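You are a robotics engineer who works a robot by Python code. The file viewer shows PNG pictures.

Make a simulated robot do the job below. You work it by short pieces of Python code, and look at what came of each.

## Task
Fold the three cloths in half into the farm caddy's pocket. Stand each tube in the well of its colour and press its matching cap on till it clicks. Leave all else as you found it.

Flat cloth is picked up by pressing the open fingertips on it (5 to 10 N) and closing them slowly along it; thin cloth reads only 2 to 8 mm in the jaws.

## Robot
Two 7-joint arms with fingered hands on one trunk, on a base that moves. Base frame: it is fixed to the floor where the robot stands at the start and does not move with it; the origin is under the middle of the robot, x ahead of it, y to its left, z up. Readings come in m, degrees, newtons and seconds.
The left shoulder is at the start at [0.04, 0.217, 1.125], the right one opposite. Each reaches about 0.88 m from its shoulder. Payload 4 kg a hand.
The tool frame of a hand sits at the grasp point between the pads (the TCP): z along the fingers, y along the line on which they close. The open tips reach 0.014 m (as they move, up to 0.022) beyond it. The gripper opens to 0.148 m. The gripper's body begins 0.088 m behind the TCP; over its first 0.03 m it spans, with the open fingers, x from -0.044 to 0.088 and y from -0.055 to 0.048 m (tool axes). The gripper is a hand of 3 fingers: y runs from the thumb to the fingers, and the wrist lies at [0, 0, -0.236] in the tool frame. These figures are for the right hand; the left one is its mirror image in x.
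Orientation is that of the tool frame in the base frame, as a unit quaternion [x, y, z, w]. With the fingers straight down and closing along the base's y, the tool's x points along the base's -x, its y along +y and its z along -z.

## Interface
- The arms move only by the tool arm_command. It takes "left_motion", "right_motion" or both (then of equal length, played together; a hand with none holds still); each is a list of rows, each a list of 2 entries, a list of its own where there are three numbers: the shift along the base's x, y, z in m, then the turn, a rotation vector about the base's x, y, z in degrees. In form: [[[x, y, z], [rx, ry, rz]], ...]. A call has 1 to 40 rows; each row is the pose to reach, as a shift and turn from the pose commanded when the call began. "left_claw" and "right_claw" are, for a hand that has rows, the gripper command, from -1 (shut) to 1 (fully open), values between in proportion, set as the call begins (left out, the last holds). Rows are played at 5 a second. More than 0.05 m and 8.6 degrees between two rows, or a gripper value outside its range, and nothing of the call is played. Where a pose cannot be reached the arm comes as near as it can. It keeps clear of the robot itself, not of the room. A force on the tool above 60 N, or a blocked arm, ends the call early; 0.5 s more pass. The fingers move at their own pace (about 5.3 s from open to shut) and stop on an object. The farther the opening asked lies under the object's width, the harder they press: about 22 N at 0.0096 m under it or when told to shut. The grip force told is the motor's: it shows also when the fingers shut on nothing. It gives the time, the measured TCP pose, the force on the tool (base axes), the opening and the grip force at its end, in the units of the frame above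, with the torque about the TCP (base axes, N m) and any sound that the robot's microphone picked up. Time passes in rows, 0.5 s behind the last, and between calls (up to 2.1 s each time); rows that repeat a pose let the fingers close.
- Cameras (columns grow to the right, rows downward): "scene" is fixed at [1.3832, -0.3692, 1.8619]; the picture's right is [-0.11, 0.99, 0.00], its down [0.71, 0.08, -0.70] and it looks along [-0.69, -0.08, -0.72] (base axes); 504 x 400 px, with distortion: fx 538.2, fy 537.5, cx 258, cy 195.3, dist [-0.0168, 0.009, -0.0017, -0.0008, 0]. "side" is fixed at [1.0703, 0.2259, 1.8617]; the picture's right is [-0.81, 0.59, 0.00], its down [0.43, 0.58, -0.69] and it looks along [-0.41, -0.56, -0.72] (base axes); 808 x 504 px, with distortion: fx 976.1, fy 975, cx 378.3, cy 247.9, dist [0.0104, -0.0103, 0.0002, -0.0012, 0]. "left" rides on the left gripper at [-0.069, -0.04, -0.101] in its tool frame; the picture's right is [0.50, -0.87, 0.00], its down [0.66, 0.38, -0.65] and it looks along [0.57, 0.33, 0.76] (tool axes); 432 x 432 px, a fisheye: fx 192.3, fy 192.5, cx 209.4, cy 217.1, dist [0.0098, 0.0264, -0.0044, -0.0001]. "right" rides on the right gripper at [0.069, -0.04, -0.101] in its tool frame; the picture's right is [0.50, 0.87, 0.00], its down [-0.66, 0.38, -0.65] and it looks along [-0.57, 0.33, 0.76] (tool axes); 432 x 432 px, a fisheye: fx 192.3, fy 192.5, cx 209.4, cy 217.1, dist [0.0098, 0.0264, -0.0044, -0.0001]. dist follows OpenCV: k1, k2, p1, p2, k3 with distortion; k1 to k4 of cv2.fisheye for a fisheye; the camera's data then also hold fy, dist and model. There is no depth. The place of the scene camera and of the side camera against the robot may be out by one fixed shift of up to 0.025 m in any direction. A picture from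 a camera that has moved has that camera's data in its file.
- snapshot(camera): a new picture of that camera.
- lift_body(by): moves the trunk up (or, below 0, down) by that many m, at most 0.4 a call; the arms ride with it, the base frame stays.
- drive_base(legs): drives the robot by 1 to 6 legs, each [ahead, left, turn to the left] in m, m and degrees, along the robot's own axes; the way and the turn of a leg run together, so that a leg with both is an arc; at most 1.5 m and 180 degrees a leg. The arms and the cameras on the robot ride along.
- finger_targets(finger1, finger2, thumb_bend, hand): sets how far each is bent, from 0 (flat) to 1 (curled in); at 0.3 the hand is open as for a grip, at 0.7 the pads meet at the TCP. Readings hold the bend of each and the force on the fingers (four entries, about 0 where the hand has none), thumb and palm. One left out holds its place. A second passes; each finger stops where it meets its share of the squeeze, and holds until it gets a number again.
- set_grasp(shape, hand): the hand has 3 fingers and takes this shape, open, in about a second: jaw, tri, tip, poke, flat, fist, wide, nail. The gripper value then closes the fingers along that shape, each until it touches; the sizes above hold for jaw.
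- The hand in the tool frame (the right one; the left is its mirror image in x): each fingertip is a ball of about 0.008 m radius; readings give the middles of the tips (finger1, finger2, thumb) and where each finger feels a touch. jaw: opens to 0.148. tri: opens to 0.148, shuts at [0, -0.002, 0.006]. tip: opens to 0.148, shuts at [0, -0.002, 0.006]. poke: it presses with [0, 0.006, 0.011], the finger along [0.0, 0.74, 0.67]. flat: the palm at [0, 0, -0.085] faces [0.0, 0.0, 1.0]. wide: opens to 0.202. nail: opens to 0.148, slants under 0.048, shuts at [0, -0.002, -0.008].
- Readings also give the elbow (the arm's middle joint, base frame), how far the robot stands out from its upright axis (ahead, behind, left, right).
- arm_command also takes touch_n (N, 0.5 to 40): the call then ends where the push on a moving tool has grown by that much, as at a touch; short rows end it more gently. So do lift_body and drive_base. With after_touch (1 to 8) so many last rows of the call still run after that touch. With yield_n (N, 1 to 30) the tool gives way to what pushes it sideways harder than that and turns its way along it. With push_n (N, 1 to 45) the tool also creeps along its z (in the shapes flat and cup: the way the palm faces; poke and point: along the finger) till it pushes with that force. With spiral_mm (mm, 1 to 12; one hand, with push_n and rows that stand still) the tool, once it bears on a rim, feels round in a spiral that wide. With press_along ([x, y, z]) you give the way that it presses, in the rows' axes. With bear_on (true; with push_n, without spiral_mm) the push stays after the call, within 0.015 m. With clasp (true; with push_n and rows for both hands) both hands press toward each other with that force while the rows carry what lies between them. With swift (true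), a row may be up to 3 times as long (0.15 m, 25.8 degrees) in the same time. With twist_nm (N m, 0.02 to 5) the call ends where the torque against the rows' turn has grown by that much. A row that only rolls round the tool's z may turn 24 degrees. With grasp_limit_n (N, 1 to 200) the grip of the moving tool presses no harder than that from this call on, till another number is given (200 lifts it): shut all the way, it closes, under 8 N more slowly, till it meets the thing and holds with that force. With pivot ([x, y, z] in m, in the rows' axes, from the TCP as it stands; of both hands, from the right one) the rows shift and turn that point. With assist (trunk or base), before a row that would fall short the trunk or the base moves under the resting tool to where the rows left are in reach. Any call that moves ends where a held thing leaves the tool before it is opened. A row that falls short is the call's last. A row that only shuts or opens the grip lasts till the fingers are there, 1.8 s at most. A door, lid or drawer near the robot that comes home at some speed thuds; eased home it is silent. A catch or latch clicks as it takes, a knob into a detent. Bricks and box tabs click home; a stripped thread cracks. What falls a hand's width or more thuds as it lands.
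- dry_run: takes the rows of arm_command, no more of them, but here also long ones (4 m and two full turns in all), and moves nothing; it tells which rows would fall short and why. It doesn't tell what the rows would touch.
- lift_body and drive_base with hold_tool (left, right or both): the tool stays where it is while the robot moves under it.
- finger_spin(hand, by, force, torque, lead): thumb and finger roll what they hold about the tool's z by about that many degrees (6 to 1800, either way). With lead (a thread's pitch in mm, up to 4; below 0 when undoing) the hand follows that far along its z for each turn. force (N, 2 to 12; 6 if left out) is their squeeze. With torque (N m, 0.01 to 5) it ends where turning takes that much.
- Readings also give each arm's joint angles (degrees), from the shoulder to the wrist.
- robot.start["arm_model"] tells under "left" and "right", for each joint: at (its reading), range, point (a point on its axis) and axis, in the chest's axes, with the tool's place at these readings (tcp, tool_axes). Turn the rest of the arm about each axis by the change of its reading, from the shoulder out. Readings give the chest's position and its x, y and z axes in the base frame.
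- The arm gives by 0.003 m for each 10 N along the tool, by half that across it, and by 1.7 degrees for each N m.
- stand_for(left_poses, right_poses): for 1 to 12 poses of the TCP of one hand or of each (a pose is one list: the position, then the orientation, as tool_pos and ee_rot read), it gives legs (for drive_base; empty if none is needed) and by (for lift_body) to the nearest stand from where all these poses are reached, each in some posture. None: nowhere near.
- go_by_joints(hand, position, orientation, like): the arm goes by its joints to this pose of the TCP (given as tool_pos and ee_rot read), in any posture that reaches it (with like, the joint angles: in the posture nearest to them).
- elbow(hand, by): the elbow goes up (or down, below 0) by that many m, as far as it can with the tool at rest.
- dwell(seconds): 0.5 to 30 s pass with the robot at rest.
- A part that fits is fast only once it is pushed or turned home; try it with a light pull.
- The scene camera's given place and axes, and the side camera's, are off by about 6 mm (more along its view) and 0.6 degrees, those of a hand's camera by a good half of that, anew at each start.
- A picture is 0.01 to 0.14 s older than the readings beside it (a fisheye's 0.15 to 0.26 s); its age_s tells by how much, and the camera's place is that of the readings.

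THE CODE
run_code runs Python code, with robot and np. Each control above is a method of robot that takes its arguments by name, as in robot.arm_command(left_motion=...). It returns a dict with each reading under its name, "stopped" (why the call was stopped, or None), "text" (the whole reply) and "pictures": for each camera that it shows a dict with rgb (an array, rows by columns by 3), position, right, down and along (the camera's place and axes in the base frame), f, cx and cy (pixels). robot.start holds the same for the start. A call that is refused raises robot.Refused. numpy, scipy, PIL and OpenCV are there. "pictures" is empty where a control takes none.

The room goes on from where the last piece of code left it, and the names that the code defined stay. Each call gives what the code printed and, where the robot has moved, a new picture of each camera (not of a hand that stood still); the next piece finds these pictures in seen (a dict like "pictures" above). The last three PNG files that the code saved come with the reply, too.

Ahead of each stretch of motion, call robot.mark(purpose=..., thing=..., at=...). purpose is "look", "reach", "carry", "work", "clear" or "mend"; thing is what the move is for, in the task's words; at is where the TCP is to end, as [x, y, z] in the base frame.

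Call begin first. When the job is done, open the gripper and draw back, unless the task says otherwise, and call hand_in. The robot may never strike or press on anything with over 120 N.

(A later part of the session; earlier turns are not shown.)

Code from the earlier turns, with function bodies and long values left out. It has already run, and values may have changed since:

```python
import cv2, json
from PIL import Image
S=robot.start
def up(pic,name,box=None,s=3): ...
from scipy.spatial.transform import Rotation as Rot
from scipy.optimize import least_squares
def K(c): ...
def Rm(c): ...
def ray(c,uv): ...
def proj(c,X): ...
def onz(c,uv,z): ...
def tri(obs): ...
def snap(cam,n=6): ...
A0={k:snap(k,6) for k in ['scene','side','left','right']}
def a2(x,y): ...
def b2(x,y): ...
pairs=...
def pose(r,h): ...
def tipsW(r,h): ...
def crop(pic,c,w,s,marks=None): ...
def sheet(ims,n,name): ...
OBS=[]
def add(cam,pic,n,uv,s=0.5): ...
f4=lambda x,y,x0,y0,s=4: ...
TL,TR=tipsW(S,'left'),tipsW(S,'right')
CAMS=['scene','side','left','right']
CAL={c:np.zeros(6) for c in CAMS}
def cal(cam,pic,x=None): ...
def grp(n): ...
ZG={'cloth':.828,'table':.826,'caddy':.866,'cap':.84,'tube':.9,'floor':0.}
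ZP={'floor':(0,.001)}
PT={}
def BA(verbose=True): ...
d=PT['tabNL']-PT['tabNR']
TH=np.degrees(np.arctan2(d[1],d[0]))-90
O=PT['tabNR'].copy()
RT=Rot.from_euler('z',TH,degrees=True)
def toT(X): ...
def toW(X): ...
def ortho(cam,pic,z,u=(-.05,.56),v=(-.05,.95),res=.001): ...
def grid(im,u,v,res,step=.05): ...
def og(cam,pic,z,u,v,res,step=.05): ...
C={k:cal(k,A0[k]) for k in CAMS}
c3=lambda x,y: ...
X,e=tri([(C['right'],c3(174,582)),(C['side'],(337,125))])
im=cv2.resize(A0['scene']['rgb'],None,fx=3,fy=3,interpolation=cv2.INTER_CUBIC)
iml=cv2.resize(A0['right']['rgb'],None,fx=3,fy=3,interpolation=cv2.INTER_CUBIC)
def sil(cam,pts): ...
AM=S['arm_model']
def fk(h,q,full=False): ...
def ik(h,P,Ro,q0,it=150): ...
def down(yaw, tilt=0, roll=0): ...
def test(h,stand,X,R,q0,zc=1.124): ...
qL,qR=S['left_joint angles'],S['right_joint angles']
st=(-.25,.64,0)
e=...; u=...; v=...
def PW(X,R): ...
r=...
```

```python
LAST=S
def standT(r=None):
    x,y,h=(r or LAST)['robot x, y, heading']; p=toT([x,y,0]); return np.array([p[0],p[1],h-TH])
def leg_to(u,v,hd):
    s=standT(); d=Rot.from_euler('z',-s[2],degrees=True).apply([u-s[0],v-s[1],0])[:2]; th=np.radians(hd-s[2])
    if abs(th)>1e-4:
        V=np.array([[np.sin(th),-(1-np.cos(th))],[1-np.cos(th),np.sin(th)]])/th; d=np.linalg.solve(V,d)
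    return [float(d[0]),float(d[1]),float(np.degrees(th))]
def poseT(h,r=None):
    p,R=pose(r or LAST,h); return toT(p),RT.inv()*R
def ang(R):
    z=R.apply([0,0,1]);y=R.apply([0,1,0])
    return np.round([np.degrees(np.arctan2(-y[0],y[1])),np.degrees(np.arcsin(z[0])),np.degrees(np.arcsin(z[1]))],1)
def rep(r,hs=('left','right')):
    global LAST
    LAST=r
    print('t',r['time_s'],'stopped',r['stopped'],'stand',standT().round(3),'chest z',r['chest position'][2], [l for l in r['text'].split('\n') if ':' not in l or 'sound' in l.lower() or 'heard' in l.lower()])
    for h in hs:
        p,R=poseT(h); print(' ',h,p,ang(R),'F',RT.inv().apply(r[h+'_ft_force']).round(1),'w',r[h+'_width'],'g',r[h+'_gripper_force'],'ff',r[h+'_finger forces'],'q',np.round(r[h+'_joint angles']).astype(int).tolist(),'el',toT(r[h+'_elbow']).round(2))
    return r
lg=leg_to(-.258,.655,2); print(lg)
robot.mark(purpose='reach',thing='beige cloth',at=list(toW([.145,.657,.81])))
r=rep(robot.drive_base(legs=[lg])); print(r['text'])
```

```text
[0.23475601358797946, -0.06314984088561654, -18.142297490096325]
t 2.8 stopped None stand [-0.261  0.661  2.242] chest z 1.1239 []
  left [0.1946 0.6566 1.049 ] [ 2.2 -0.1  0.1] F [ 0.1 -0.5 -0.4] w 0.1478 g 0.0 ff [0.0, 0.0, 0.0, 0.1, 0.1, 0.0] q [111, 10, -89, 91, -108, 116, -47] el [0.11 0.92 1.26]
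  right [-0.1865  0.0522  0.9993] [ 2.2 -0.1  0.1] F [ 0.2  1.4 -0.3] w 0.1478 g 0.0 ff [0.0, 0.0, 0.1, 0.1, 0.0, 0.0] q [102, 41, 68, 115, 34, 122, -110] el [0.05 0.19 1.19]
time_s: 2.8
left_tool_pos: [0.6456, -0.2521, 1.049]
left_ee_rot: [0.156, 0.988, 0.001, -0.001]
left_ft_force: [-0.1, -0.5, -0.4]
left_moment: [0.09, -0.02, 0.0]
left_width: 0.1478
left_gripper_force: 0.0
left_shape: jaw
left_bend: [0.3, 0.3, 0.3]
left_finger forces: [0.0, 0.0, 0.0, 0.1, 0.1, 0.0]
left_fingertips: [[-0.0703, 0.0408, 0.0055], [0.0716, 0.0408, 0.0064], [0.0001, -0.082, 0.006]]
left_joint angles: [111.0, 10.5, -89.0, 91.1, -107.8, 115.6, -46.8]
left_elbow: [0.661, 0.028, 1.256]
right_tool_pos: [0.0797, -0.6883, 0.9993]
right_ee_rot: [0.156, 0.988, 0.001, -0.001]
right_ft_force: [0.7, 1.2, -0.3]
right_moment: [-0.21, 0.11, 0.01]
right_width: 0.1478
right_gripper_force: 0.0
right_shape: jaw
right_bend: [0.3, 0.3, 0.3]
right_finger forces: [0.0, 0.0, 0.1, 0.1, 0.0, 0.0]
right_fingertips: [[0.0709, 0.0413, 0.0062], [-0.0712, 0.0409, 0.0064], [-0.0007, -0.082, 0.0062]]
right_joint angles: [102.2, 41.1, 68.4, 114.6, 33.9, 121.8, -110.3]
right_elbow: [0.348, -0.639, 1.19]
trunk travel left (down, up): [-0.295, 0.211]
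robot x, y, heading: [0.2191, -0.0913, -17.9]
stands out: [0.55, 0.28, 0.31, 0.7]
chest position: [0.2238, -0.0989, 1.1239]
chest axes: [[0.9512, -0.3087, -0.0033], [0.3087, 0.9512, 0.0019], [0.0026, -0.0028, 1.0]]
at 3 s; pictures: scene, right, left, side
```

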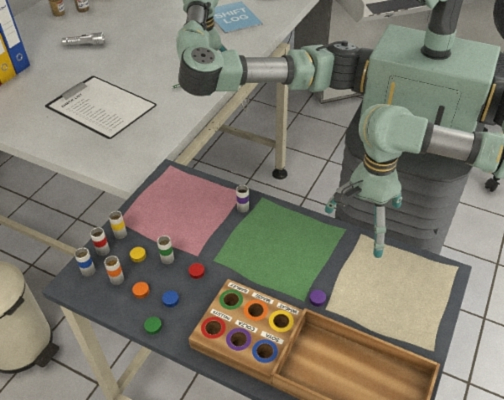

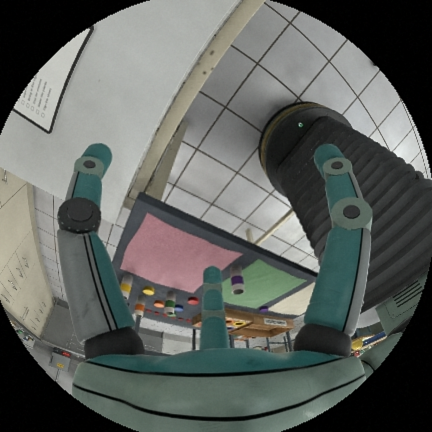

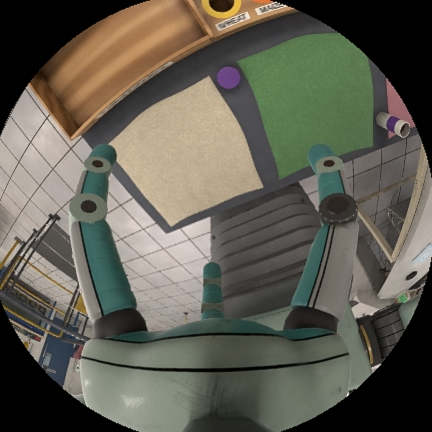

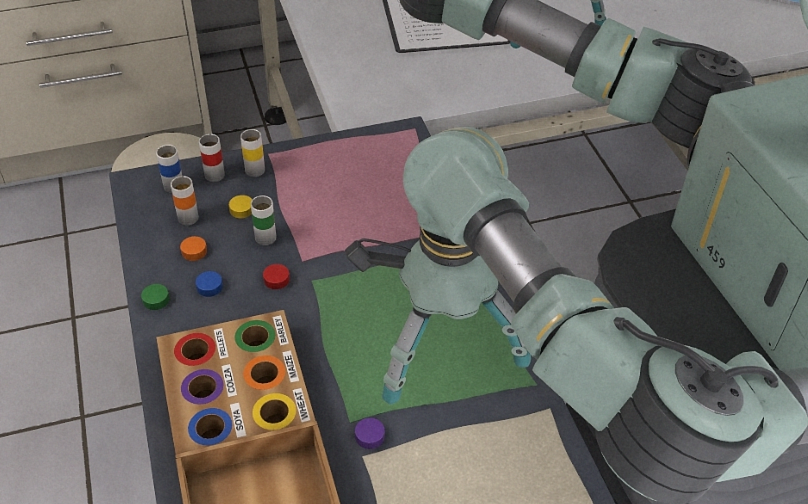

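```python
from scipy.interpolate import PchipInterpolator
from scipy.spatial.transform import Slerp
def path(start,wps,n=None,step=.035,astep=7.5,ease=True):
    """start,(wps): (pos,Rot) in the table frame; gives dense poses"""
    P=[np.array(start[0],float)]+[np.array(w[0],float) for w in wps]; Rs=[start[1]]+[w[1] for w in wps]
    seg=[max(np.linalg.norm(P[i+1]-P[i])/step,np.degrees((Rs[i+1]*Rs[i].inv()).magnitude())/astep,1e-3) for i in range(len(wps))]
    t=np.r_[0,np.cumsum(seg)]
    f=PchipInterpolator(t,np.array(P)) if len(P)>2 else (lambda s:P[0]+np.outer(s/t[-1],P[1]-P[0]))
    sl=Slerp(t,Rot.concatenate(Rs))
    if n is None: n=max(1,int(np.ceil(t[-1]*(1.12 if ease else 1))))
    s=np.arange(1,n+1)/n
    if ease: s=s-0.2*np.sin(2*np.pi*s)/(2*np.pi)
    s=np.clip(s*t[-1],0,t[-1])
    return list(zip(f(s),[sl(x) for x in s]))
def rows(start,poses):
    return [[RT.apply(p-start[0]).tolist(),np.degrees(RT.apply((R*start[1].inv()).as_rotvec())).tolist()] for p,R in poses]
def mk(h,wps,n=None,start=None,**k):
    st=start or poseT(h); return rows(st,path(st,wps,n,**k))
A1={k:snap(k,4) for k in CAMS}
mR=mk('right',[([.05,.35,.98],down(0)),([.145,.657,.88],down(0))])
print(len(mR),robot.dry_run(right_motion=mR)['text'])
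mL=mk('left',[([.17,.80,.97],down(90)),([.145,.827,.88],down(180))])
print(len(mL),robot.dry_run(left_motion=mL)['text'])
st=standT()
qt,e=test('right',st,[.145,.657,.90],down(0),[75,10,-75,105,-150,125,120]);print(qt,e)
q0=np.array(LAST['right_joint angles'])
def chestT(X):
    return toT(np.array(LAST['chest position'])+np.array(X)@np.array(LAST['chest axes']))
for s in np.linspace(0,1,9):
    p,R,pts,_=fk('right',q0+(qt-q0)*s,True); print(round(s,2),'tcp',chestT(p).round(2),'elbow',chestT(pts[3]).round(2),'wrist',chestT(pts[5]).round(2))
up(A1['left'],'a.png',(0,0,432,260),3)
up(A1['right'],'b.png',(90,180,330,350),6)
```

```text
23 right hand would fall short: row 13, 14, 15, 16, 17, 18, 19, 20, 21, 22, 23 (row 13: the arm would meet the robot's body; short by 0.035 m and 0.0 degrees; the last pose is in reach with the trunk moved by 0.1 m; with assist the robot looks for a place from which the rows are in reach)
right fingertips at the last pose, as now bent (base frame): [[0.546, -0.171, 0.875], [0.68, -0.22, 0.875], [0.571, -0.311, 0.875]]
27 every row is in reach
left fingertips at the last pose, as now bent (base frame): [[0.576, -0.088, 0.875], [0.71, -0.137, 0.875], [0.685, 0.003, 0.875]]
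[  76.968    15.8807  -72.1398  112.4919 -148.4526  137.4877  133.8016] 2.1682801942482493e-05
0.0 tcp [-0.19  0.05  1.  ] elbow [0.05 0.19 1.19] wrist [-0.19  0.05  1.24]
0.12 tcp [-0.23  0.12  1.1 ] elbow [0.07 0.21 1.19] wrist [-0.15  0.09  1.32]
0.25 tcp [-0.23  0.21  1.2 ] elbow [0.08 0.23 1.18] wrist [-0.09  0.15  1.39]
0.38 tcp [-0.18  0.32  1.27] elbow [0.1  0.26 1.17] wrist [-0.02  0.23  1.42]
0.5 tcp [-0.1   0.44  1.28] elbow [0.12 0.28 1.15] wrist [0.05 0.33 1.42]
0.62 tcp [-0.02  0.55  1.23] elbow [0.13 0.31 1.13] wrist [0.11 0.42 1.39]
0.75 tcp [0.05 0.62 1.13] elbow [0.14 0.33 1.11] wrist [0.14 0.51 1.32]
0.88 tcp [0.11 0.65 1.01] elbow [0.14 0.36 1.08] wrist [0.16 0.59 1.24]
1.0 tcp [0.15 0.65 0.9 ] elbow [0.14 0.38 1.05] wrist [0.15 0.65 1.13]
at 3 s; pictures: scene, side, a.png, b.png
```

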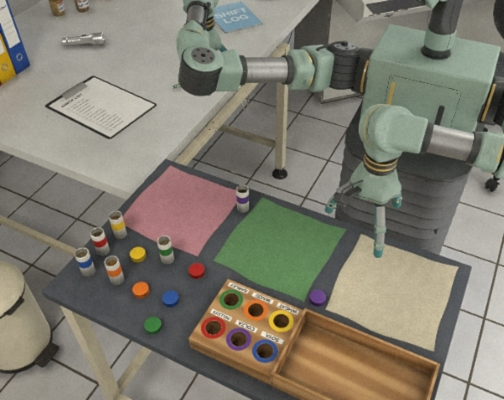

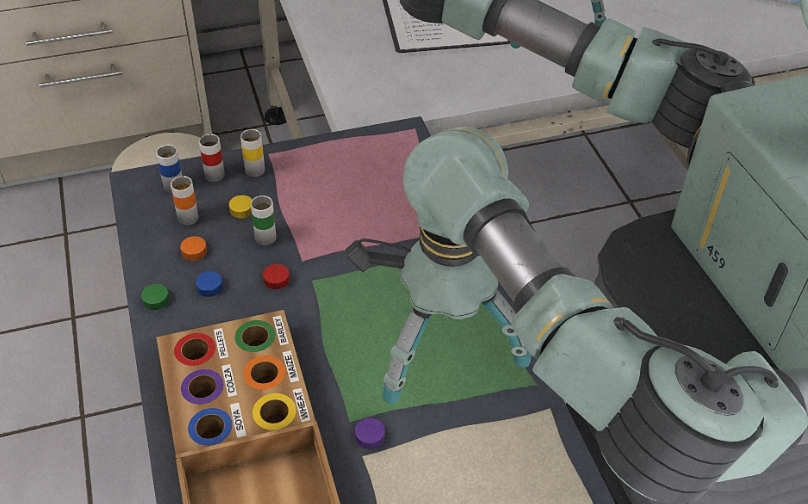

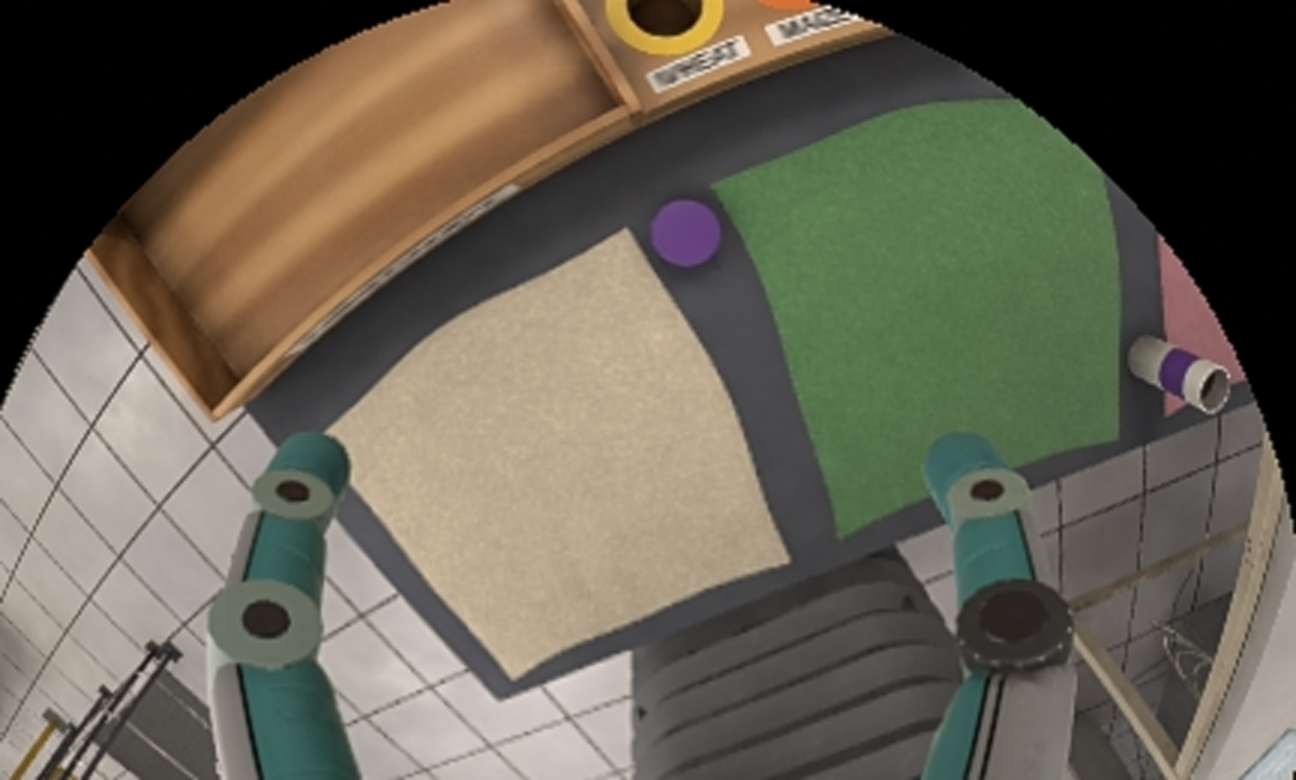

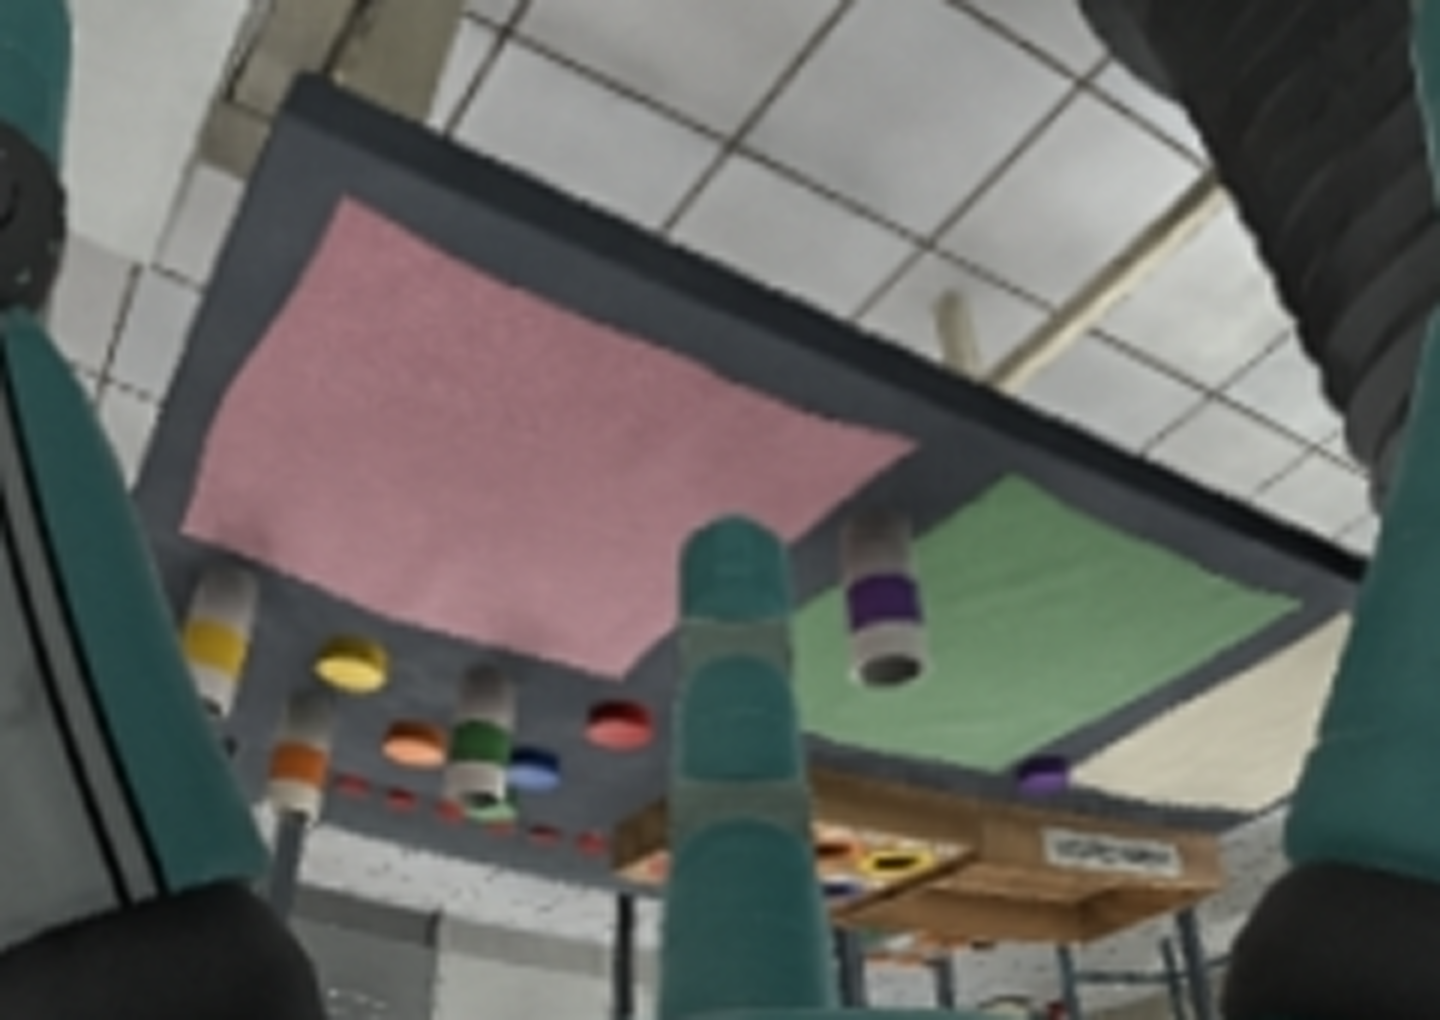

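```python
for k,p in {'begNL':(514,681),'begNR':(791,563),'begFR':(628,227),'greenFL':(712,185),'greenNL':(840,539),'greenNR':(1119,438),'pinkNL':(1165,416),'cP':(686,232),'tabNL':(499,701),'tP':(1214,388)}.items(): add('left',A1['left'],k,c3(*p),.4)
for k,p in {'pinkNR':(346,195),'pinkFR':(180,531),'pinkNL':(921,442),'pinkFL':(624,679),'greenNR':(1014,472),'greenNL':(1303,602),'tP':(890,669),'cY':(351,673),'cR':(618,730),'cO':(413,750)}.items(): add('right',A1['right'],k,f4(*p,90,180,6),.5)
BA()
def show(ns=None):
    for n in (ns or PT): print(n,toT(PT[n]))
show(['begNL','begNR','begFL','begFR','cP','wY','tP','tabNR','tabNL'])
u,v=(0,.36),(.28,.9)
Image.fromarray(og('left',A1['left'],ZG['cloth'],u,v,.0004)).save('a.png')
def edge(cam,pic,p0,p1,z,w=.015):
    p0,p1=np.array(p0[:2]),np.array(p1[:2]);L=np.linalg.norm(p1-p0);d=(p1-p0)/L;n=np.array([-d[1],d[0]])
    s=np.arange(.004,L-.004,.001);t=np.arange(-w,w,.0002);S_,T_=np.meshgrid(s,t,indexing='ij')
    X=toW(np.c_[p0+np.outer(S_.ravel(),d)+np.outer(T_.ravel(),n),np.full(S_.size,z)])
    p=proj(cal(cam,pic),X).astype(np.float32).reshape(*S_.shape,2)
    g=cv2.remap(pic['rgb'].astype(np.float32),p[...,0],p[...,1],cv2.INTER_CUBIC); g=g[...,0]-g[...,2]
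    a,b=g[:,:15].mean(1,keepdims=True),g[:,-15:].mean(1,keepdims=True); f=np.clip((g-a)/(b-a),0,1)
    return s,w-f.sum(1)*.0002
import matplotlib; matplotlib.use('Agg'); import matplotlib.pyplot as plt
plt.figure(figsize=(14,6))
for a,b,pic in [('begFR','begNR',A1['left']),('begFR','begFL',A1['left']),('begNR','begNL',A0['left'])]:
    s,t=edge('left',pic,toT(PT[a]),toT(PT[b]),ZG['cloth']); plt.plot(s,t*1000,label=a+b)
plt.legend();plt.grid();plt.savefig('b.png')
```

```text
scene [ 1.383 -0.369  1.862] rms 0.26 []
side [1.07  0.226 1.862] rms 0.39 []
left [ 0.521 -0.058  1.15 ] rms 0.46 []
right [-0.02  -0.648  1.1  ] rms 0.62 []
left [ 0.698 -0.311  1.15 ] rms 0.19 []
right [ 0.002 -0.705  1.1  ] rms 0.29 []
scene [ 0.0104 -0.0167  0.0017] [ 0.2756 -0.4011  0.0402]
side [ 0.0008 -0.0067 -0.0063] [ 0.0019 -0.1494 -0.1157]
left [-0.0011 -0.0002 -0.0031] [ 0.167  -0.3112  0.0992]
right [-0.0031 -0.0014  0.0033] [0.139  0.3042 0.0277]
{'cloth': np.float64(0.8004), 'table': np.float64(0.7982), 'caddy': np.float64(0.8383), 'cap': np.float64(0.8121), 'tube': np.float64(0.8743), 'floor': np.float64(0.0)}
begNL [0.017  0.8658 0.8001]
begNR [0.0218 0.6173 0.8007]
begFL [0.2675 0.8679 0.8004]
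begFR [0.2735 0.6186 0.8003]
cP [0.2562 0.5916 0.8122]
wY [0.3676 0.5488 0.8383]
tP [0.0781 0.3024 0.8743]
tabNR [-0.0001  0.0002  0.7982]
tabNL [0.0006 0.8942 0.7981]
Traceback (most recent call last):
  File "code9", line 18, in <module>
    import matplotlib; matplotlib.use('Agg'); import matplotlib.pyplot as plt
    ^^^^^^^^^^^^^^^^^
ModuleNotFoundError: No module named 'matplotlib'
at 3 s; pictures: a.png
```

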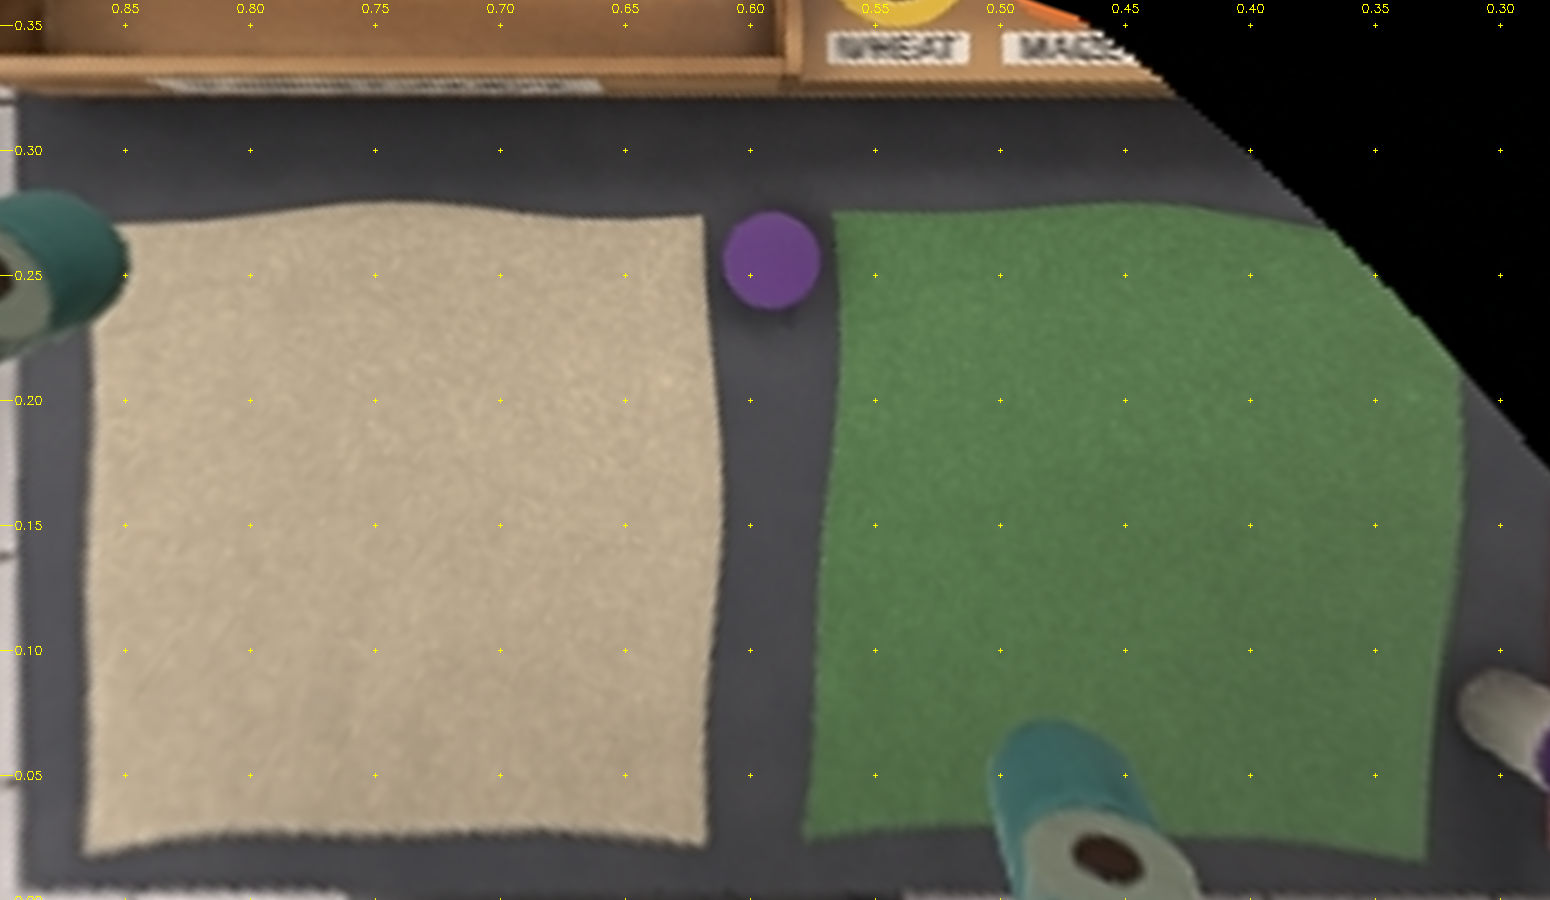

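```python
claw=lambda w: float(np.clip(w/.148*2-1,-1,1))
mL=mk('left',[([.17,.80,.97],down(90)),([.1465,.850,.86],down(180))])
print(robot.dry_run(left_motion=mL)['text'])
robot.mark(purpose='reach',thing='beige cloth',at=list(toW([.1465,.850,.815])))
r=rep(robot.arm_command(left_motion=mL,left_claw=claw(.056)))
print(r['left_fingertips'],r['left_bend'])
```

```text
every row is in reach
left fingertips at the last pose, as now bent (base frame): [[0.586, -0.067, 0.855], [0.719, -0.116, 0.855], [0.695, 0.024, 0.855]]
t 9.4 stopped None stand [-0.261  0.661  2.242] chest z 1.1231 []
  left [0.1456 0.8502 0.8607] [-179.9   -0.2   -0. ] F [-0.4  0.1  0.1] w 0.0546 g 0.1 ff [0.0, 0.1, 0.0, 0.0, 0.0, 0.1] q [73, 42, -73, 122, -142, 126, 121] el [0.05 1.11 1.05]
  right [-0.1861  0.0519  0.9991] [ 2.2 -0.2  0.2] F [0.2 0.8 0.6] w 0.1478 g 0.0 ff [0.0, 0.0, 0.2, 0.0, 0.0, 0.0] q [102, 41, 68, 114, 34, 122, -110] el [0.05 0.19 1.19]
[[-0.0312, 0.0179, 0.0046], [0.0303, 0.0182, 0.0056], [0.0003, -0.0361, 0.006]] [0.55, 0.55, 0.55]
at 9 s; pictures: scene, left, side
```

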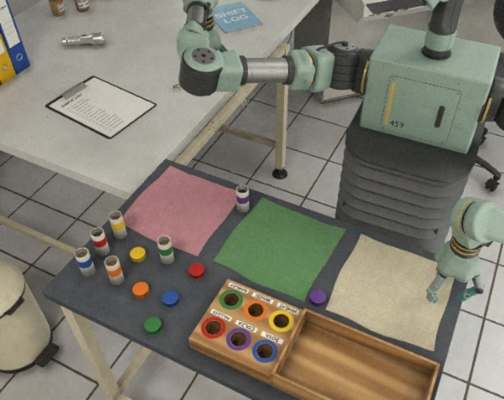

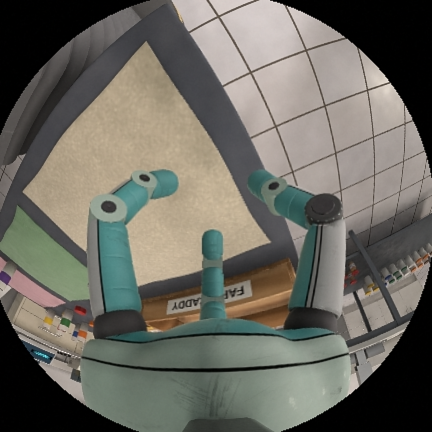

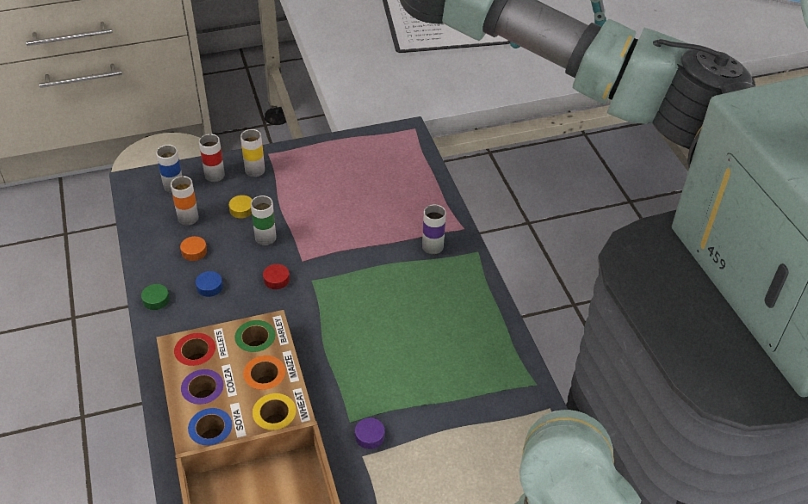

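```python
L2=snap('left',4); c=cal('left',L2); p,R=pose(LAST,'left')
def inplane(c,p,R,uv,az,off):
    o=R.inv().apply(c['position']-p); d=R.inv().apply(ray(c,uv)); e=np.array([np.cos(az),np.sin(az),0]); n=np.array([-e[1],e[0],0])
    if n@o<0:n=-n
    t=(off-n@o)/(n@d); X=o+t*d; return round(X@e,4),round(X[2],4)
for nm,uv in [('mid',(108,208)),('dist',(144,178))]: print('f1',nm,inplane(c,p,R,uv,np.radians(150),.009))
for nm,uv in [('mid',(322,207)),('dist',(274,186))]: print('th',nm,inplane(c,p,R,uv,np.radians(-90),.009))
c0=cal('left',A0['left']);p0,R0=pose(S,'left')
for nm,uv in [('mid',c3(266,620)),('dist',c3(292,490))]: print('open f1',nm,inplane(c0,p0,R0,uv,np.radians(150),.009))
up(L2,'a.png',None,3)
qt,e=test('right',standT(),[.15,.60,.90],down(0),[75,15,-75,110,-148,130,125]);print(qt,e)
pw=PW([.15,.60,.90],down(0))
robot.mark(purpose='reach',thing='beige cloth',at=list(toW([.15,.626,.815])))
try:
    r=rep(robot.go_by_joints(hand='right',position=pw[:3],orientation=pw[3:],like=qt.tolist()))
except robot.Refused as ex: print('refused',ex)
```

```text
f1 mid (np.float64(0.0573), np.float64(-0.0446))
f1 dist (np.float64(0.0493), np.float64(-0.0128))
th mid (np.float64(0.0587), np.float64(-0.0453))
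th dist (np.float64(0.0434), np.float64(-0.0171))
open f1 mid (np.float64(0.064), np.float64(-0.0483))
open f1 dist (np.float64(0.0757), np.float64(-0.0176))
[  76.6909   25.0243  -71.1953  117.4142 -145.9688  136.1708  130.7653] 0.0001583338201168633
t 18.1 stopped None stand [-0.261  0.661  2.242] chest z 1.1234 []
  left [0.1457 0.8522 0.8609] [-179.9   -0.2   -0.2] F [ 0.  -0.1 -0.3] w 0.0546 g 0.1 ff [0.1, 0.0, 0.1, 0.0, 0.0, 0.1] q [72, 42, -72, 123, -143, 128, 120] el [0.05 1.11 1.05]
  right [0.1503 0.6002 0.8996] [ 0.1 -0.   0.1] F [-0.   1.2  0.2] w 0.1478 g 0.2 ff [0.0, 0.0, 0.1, 0.0, 0.1, 0.1] q [78, 24, -72, 118, -144, 135, 133] el [0.13 0.33 1.06]
at 18 s; pictures: scene, right, side, a.png
```

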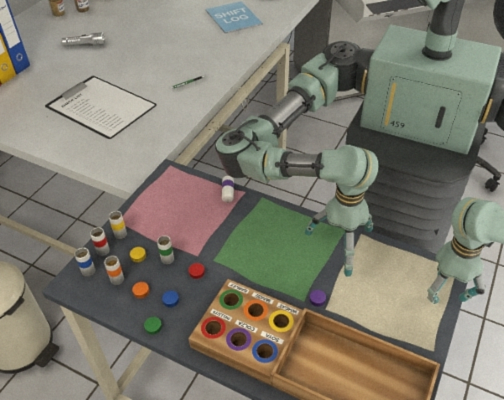

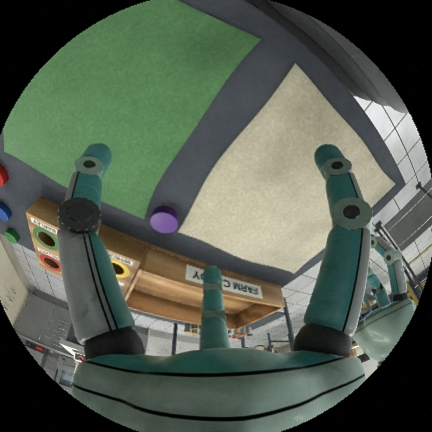

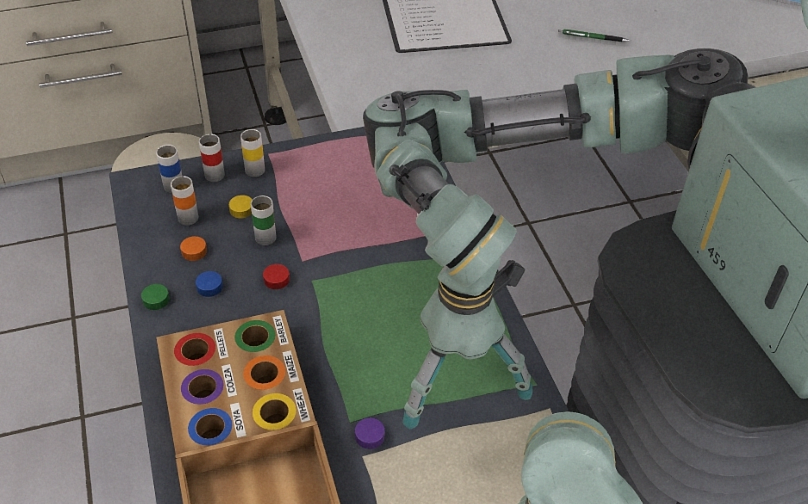

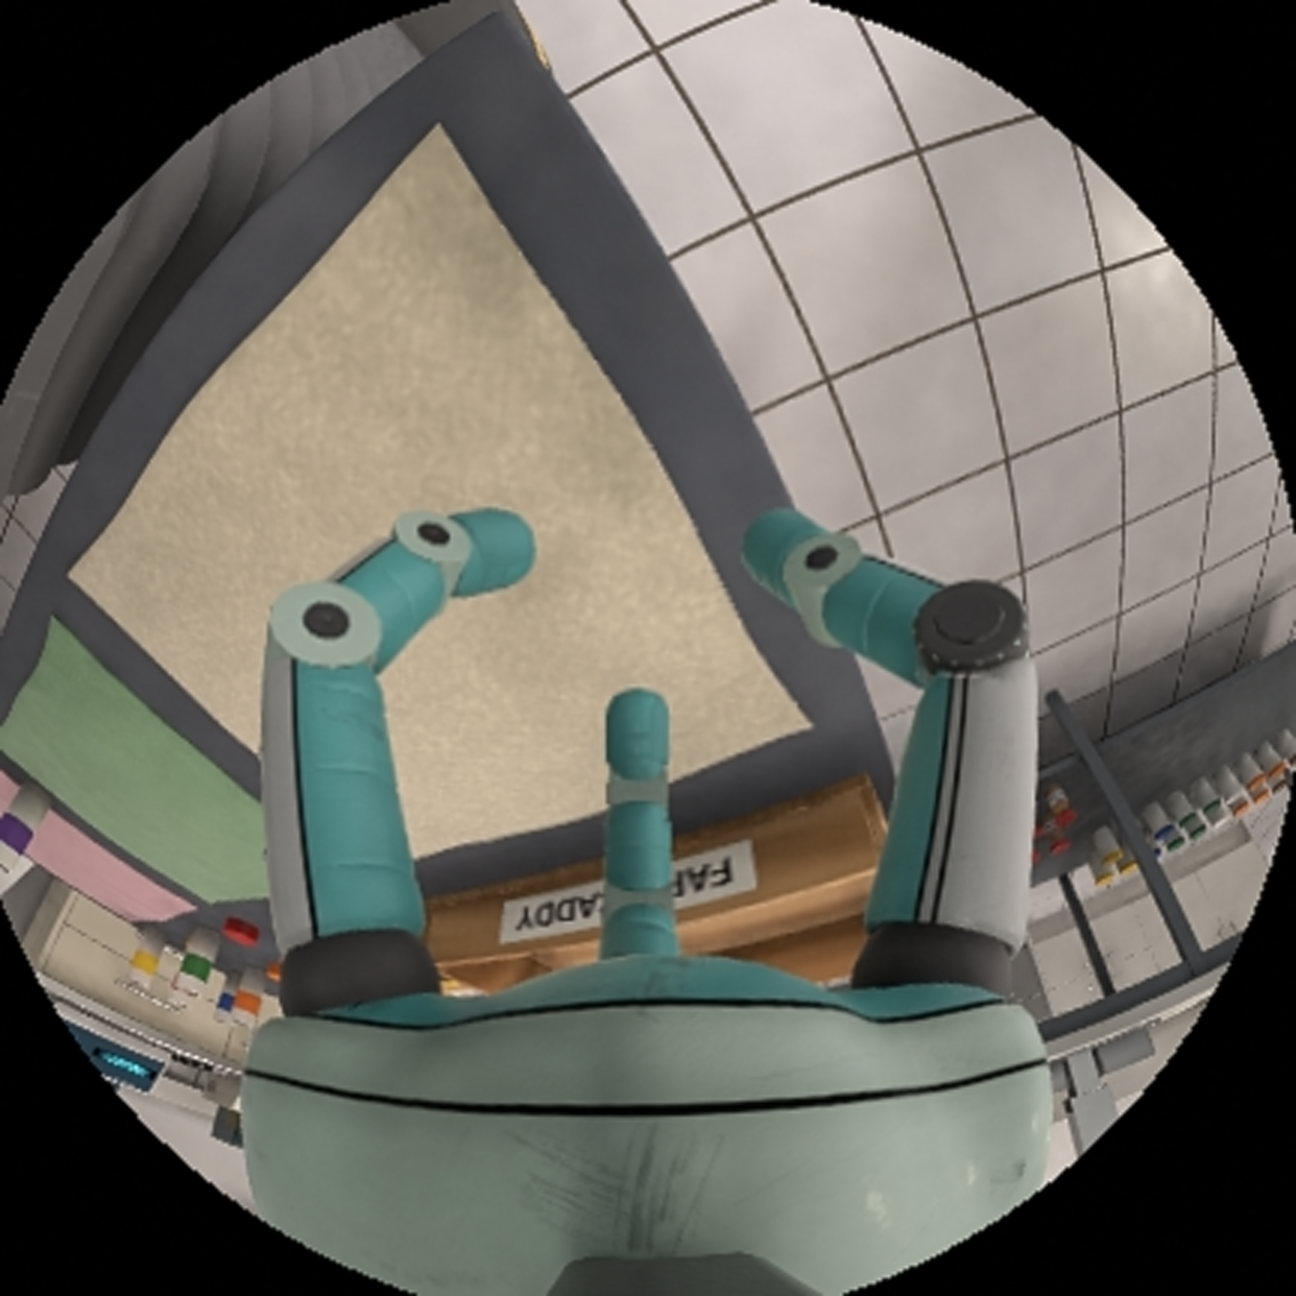

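```python
print(LAST['text'][:600])
A2={k:snap(k,6) for k in CAMS}
a=cv2.resize(A2['scene']['rgb'][150:260,170:290],None,fx=7,fy=7,interpolation=cv2.INTER_CUBIC)
b=cv2.resize(A1['scene']['rgb'][150:260,170:290],None,fx=7,fy=7,interpolation=cv2.INTER_CUBIC)
Image.fromarray(np.hstack([b,a])).save('a.png')
up(A2['left'],'b.png',(0,200,120,360),7)
up(A2['right'],'c.png',None,3)
```

```text
time_s: 18.1
left_tool_pos: [0.6671, -0.0516, 0.8609]
left_ee_rot: [0.985, -0.174, -0.002, 0.001]
left_ft_force: [0.0, -0.1, -0.3]
left_moment: [0.01, 0.01, 0.01]
left_width: 0.0546
left_gripper_force: 0.1
left_shape: jaw
left_bend: [0.55, 0.55, 0.55]
left_finger forces: [0.1, 0.0, 0.1, 0.0, 0.0, 0.1]
left_fingertips: [[-0.0312, 0.0179, 0.0046], [0.0303, 0.0182, 0.0056], [0.0003, -0.0361, 0.006]]
left_joint angles: [72.5, 42.0, -72.0, 122.6, -143.2, 127.5, 120.2]
left_elbow: [0.661, 0.224, 1.046]
right_tool_pos: [0.5846, -0.2898, 0.8996]
right_ee_rot: [0.174, 0.985, 0.001, 0.0]
right_ft_force:
at 18 s; pictures: a.png, b.png, c.png
```

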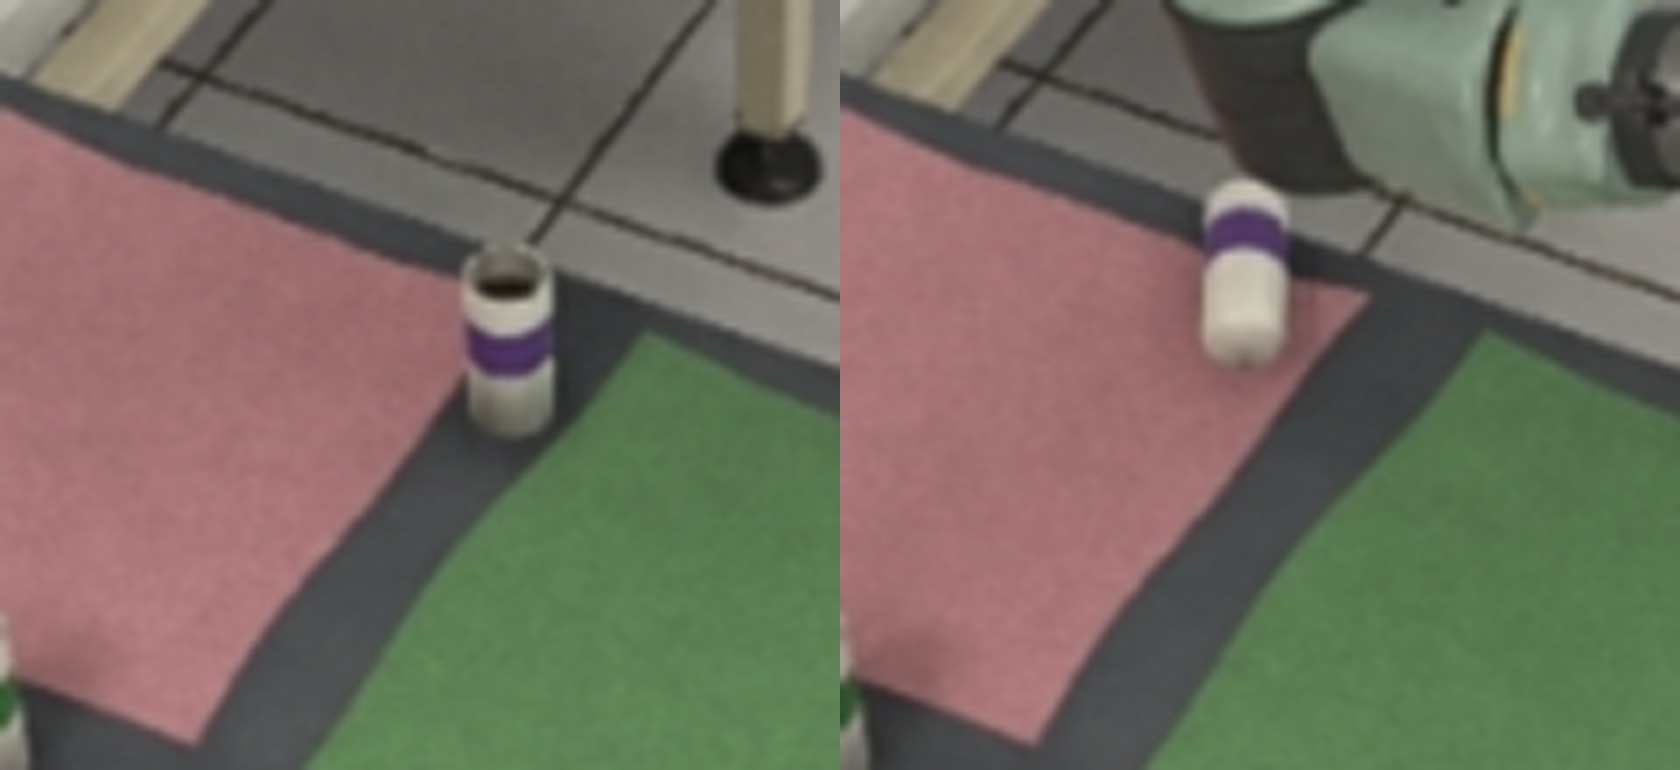

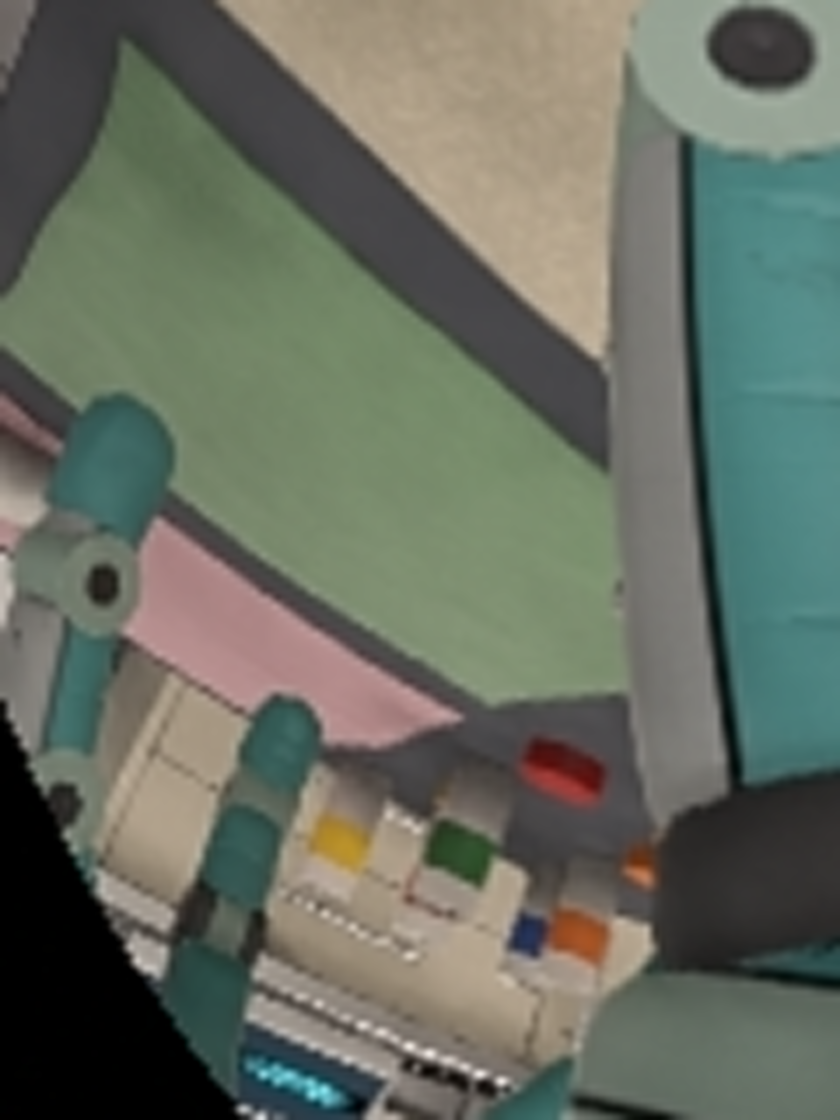

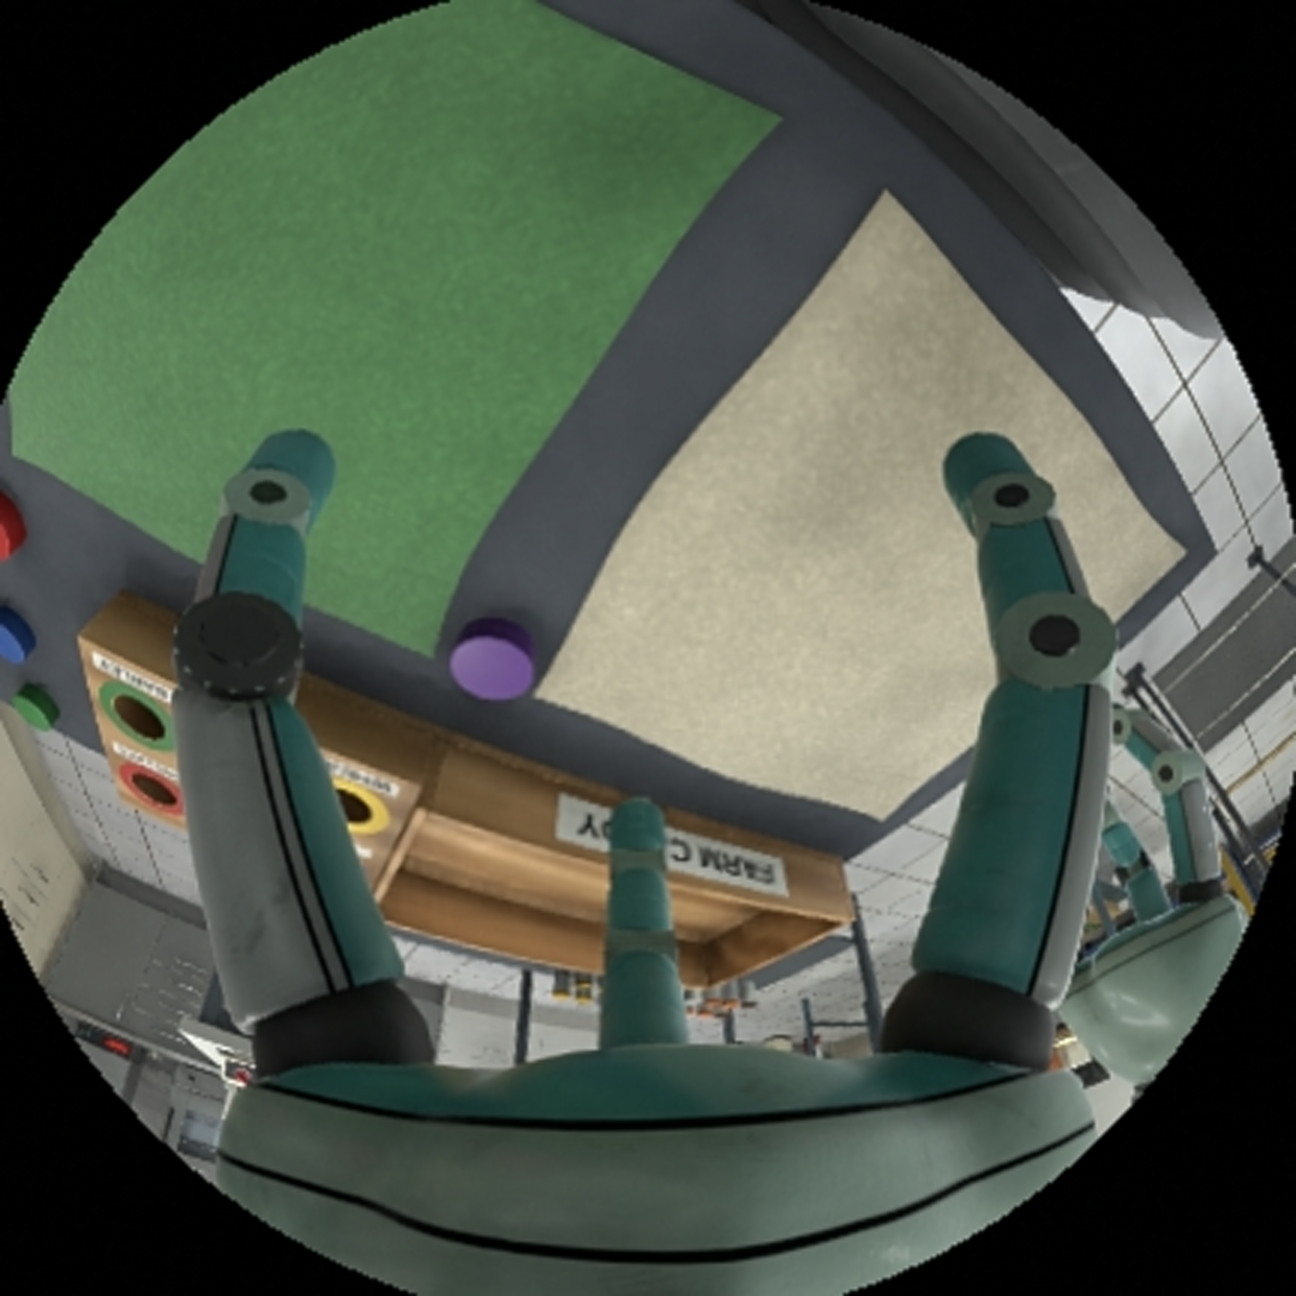

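```python
def cyl(c,p0,p1,r,n=40):
    a=(p1-p0)/np.linalg.norm(p1-p0); e=np.cross(a,[0,0,1] if abs(a[2])<.9 else [1,0,0]); e/=np.linalg.norm(e); f=np.cross(a,e)
    t=np.linspace(0,2*np.pi,n); ring=r*(np.outer(np.cos(t),e)+np.outer(np.sin(t),f))
    return proj(c,p0+ring),proj(c,p1+ring)
def overlay(pic,curves,box,s,col=(255,0,0)):
    im=cv2.resize(pic['rgb'][box[1]:box[3],box[0]:box[2]],None,fx=s,fy=s,interpolation=cv2.INTER_CUBIC).copy()
    for p in curves: cv2.polylines(im,[(((np.atleast_2d(p)-box[:2]+.5)*s-.5)*16).round().astype(np.int32)],False,col,1,cv2.LINE_AA,4)
    return im
cs=cal('scene',A2['scene'])
b=onz(cs,f4(404,343,170,150,7),.818); t=onz(cs,f4(406,207,170,150,7),.818)
print('bottom',toT(b),'mouth',toT(t),np.linalg.norm(b-t))
ims=[overlay(A2['scene'],cyl(cs,b,t,.016),(205,165,255,215),14)]
c0=cal('side',A0['side']);X=PT['tP'].copy();Xb=X.copy();Xb[2]=.799
ims.append(overlay(A0['side'],cyl(c0,Xb,X,.016),(400,195,470,265),10))
Image.fromarray(np.hstack(ims)).save('a.png')
d=np.abs(A2['scene']['rgb'].astype(int)-A0['scene']['rgb'].astype(int)).max(2)
Image.fromarray(cv2.resize(np.clip(d*4,0,255).astype(np.uint8),None,fx=2,fy=2)).save('b.png')
up(A2['side'],'c.png',(330,90,640,400),4)
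```

```text
bottom [0.0793 0.2556 0.818 ] mouth [0.0126 0.2196 0.818 ] 0.07582193699804157
at 18 s; pictures: a.png, b.png, c.png
```

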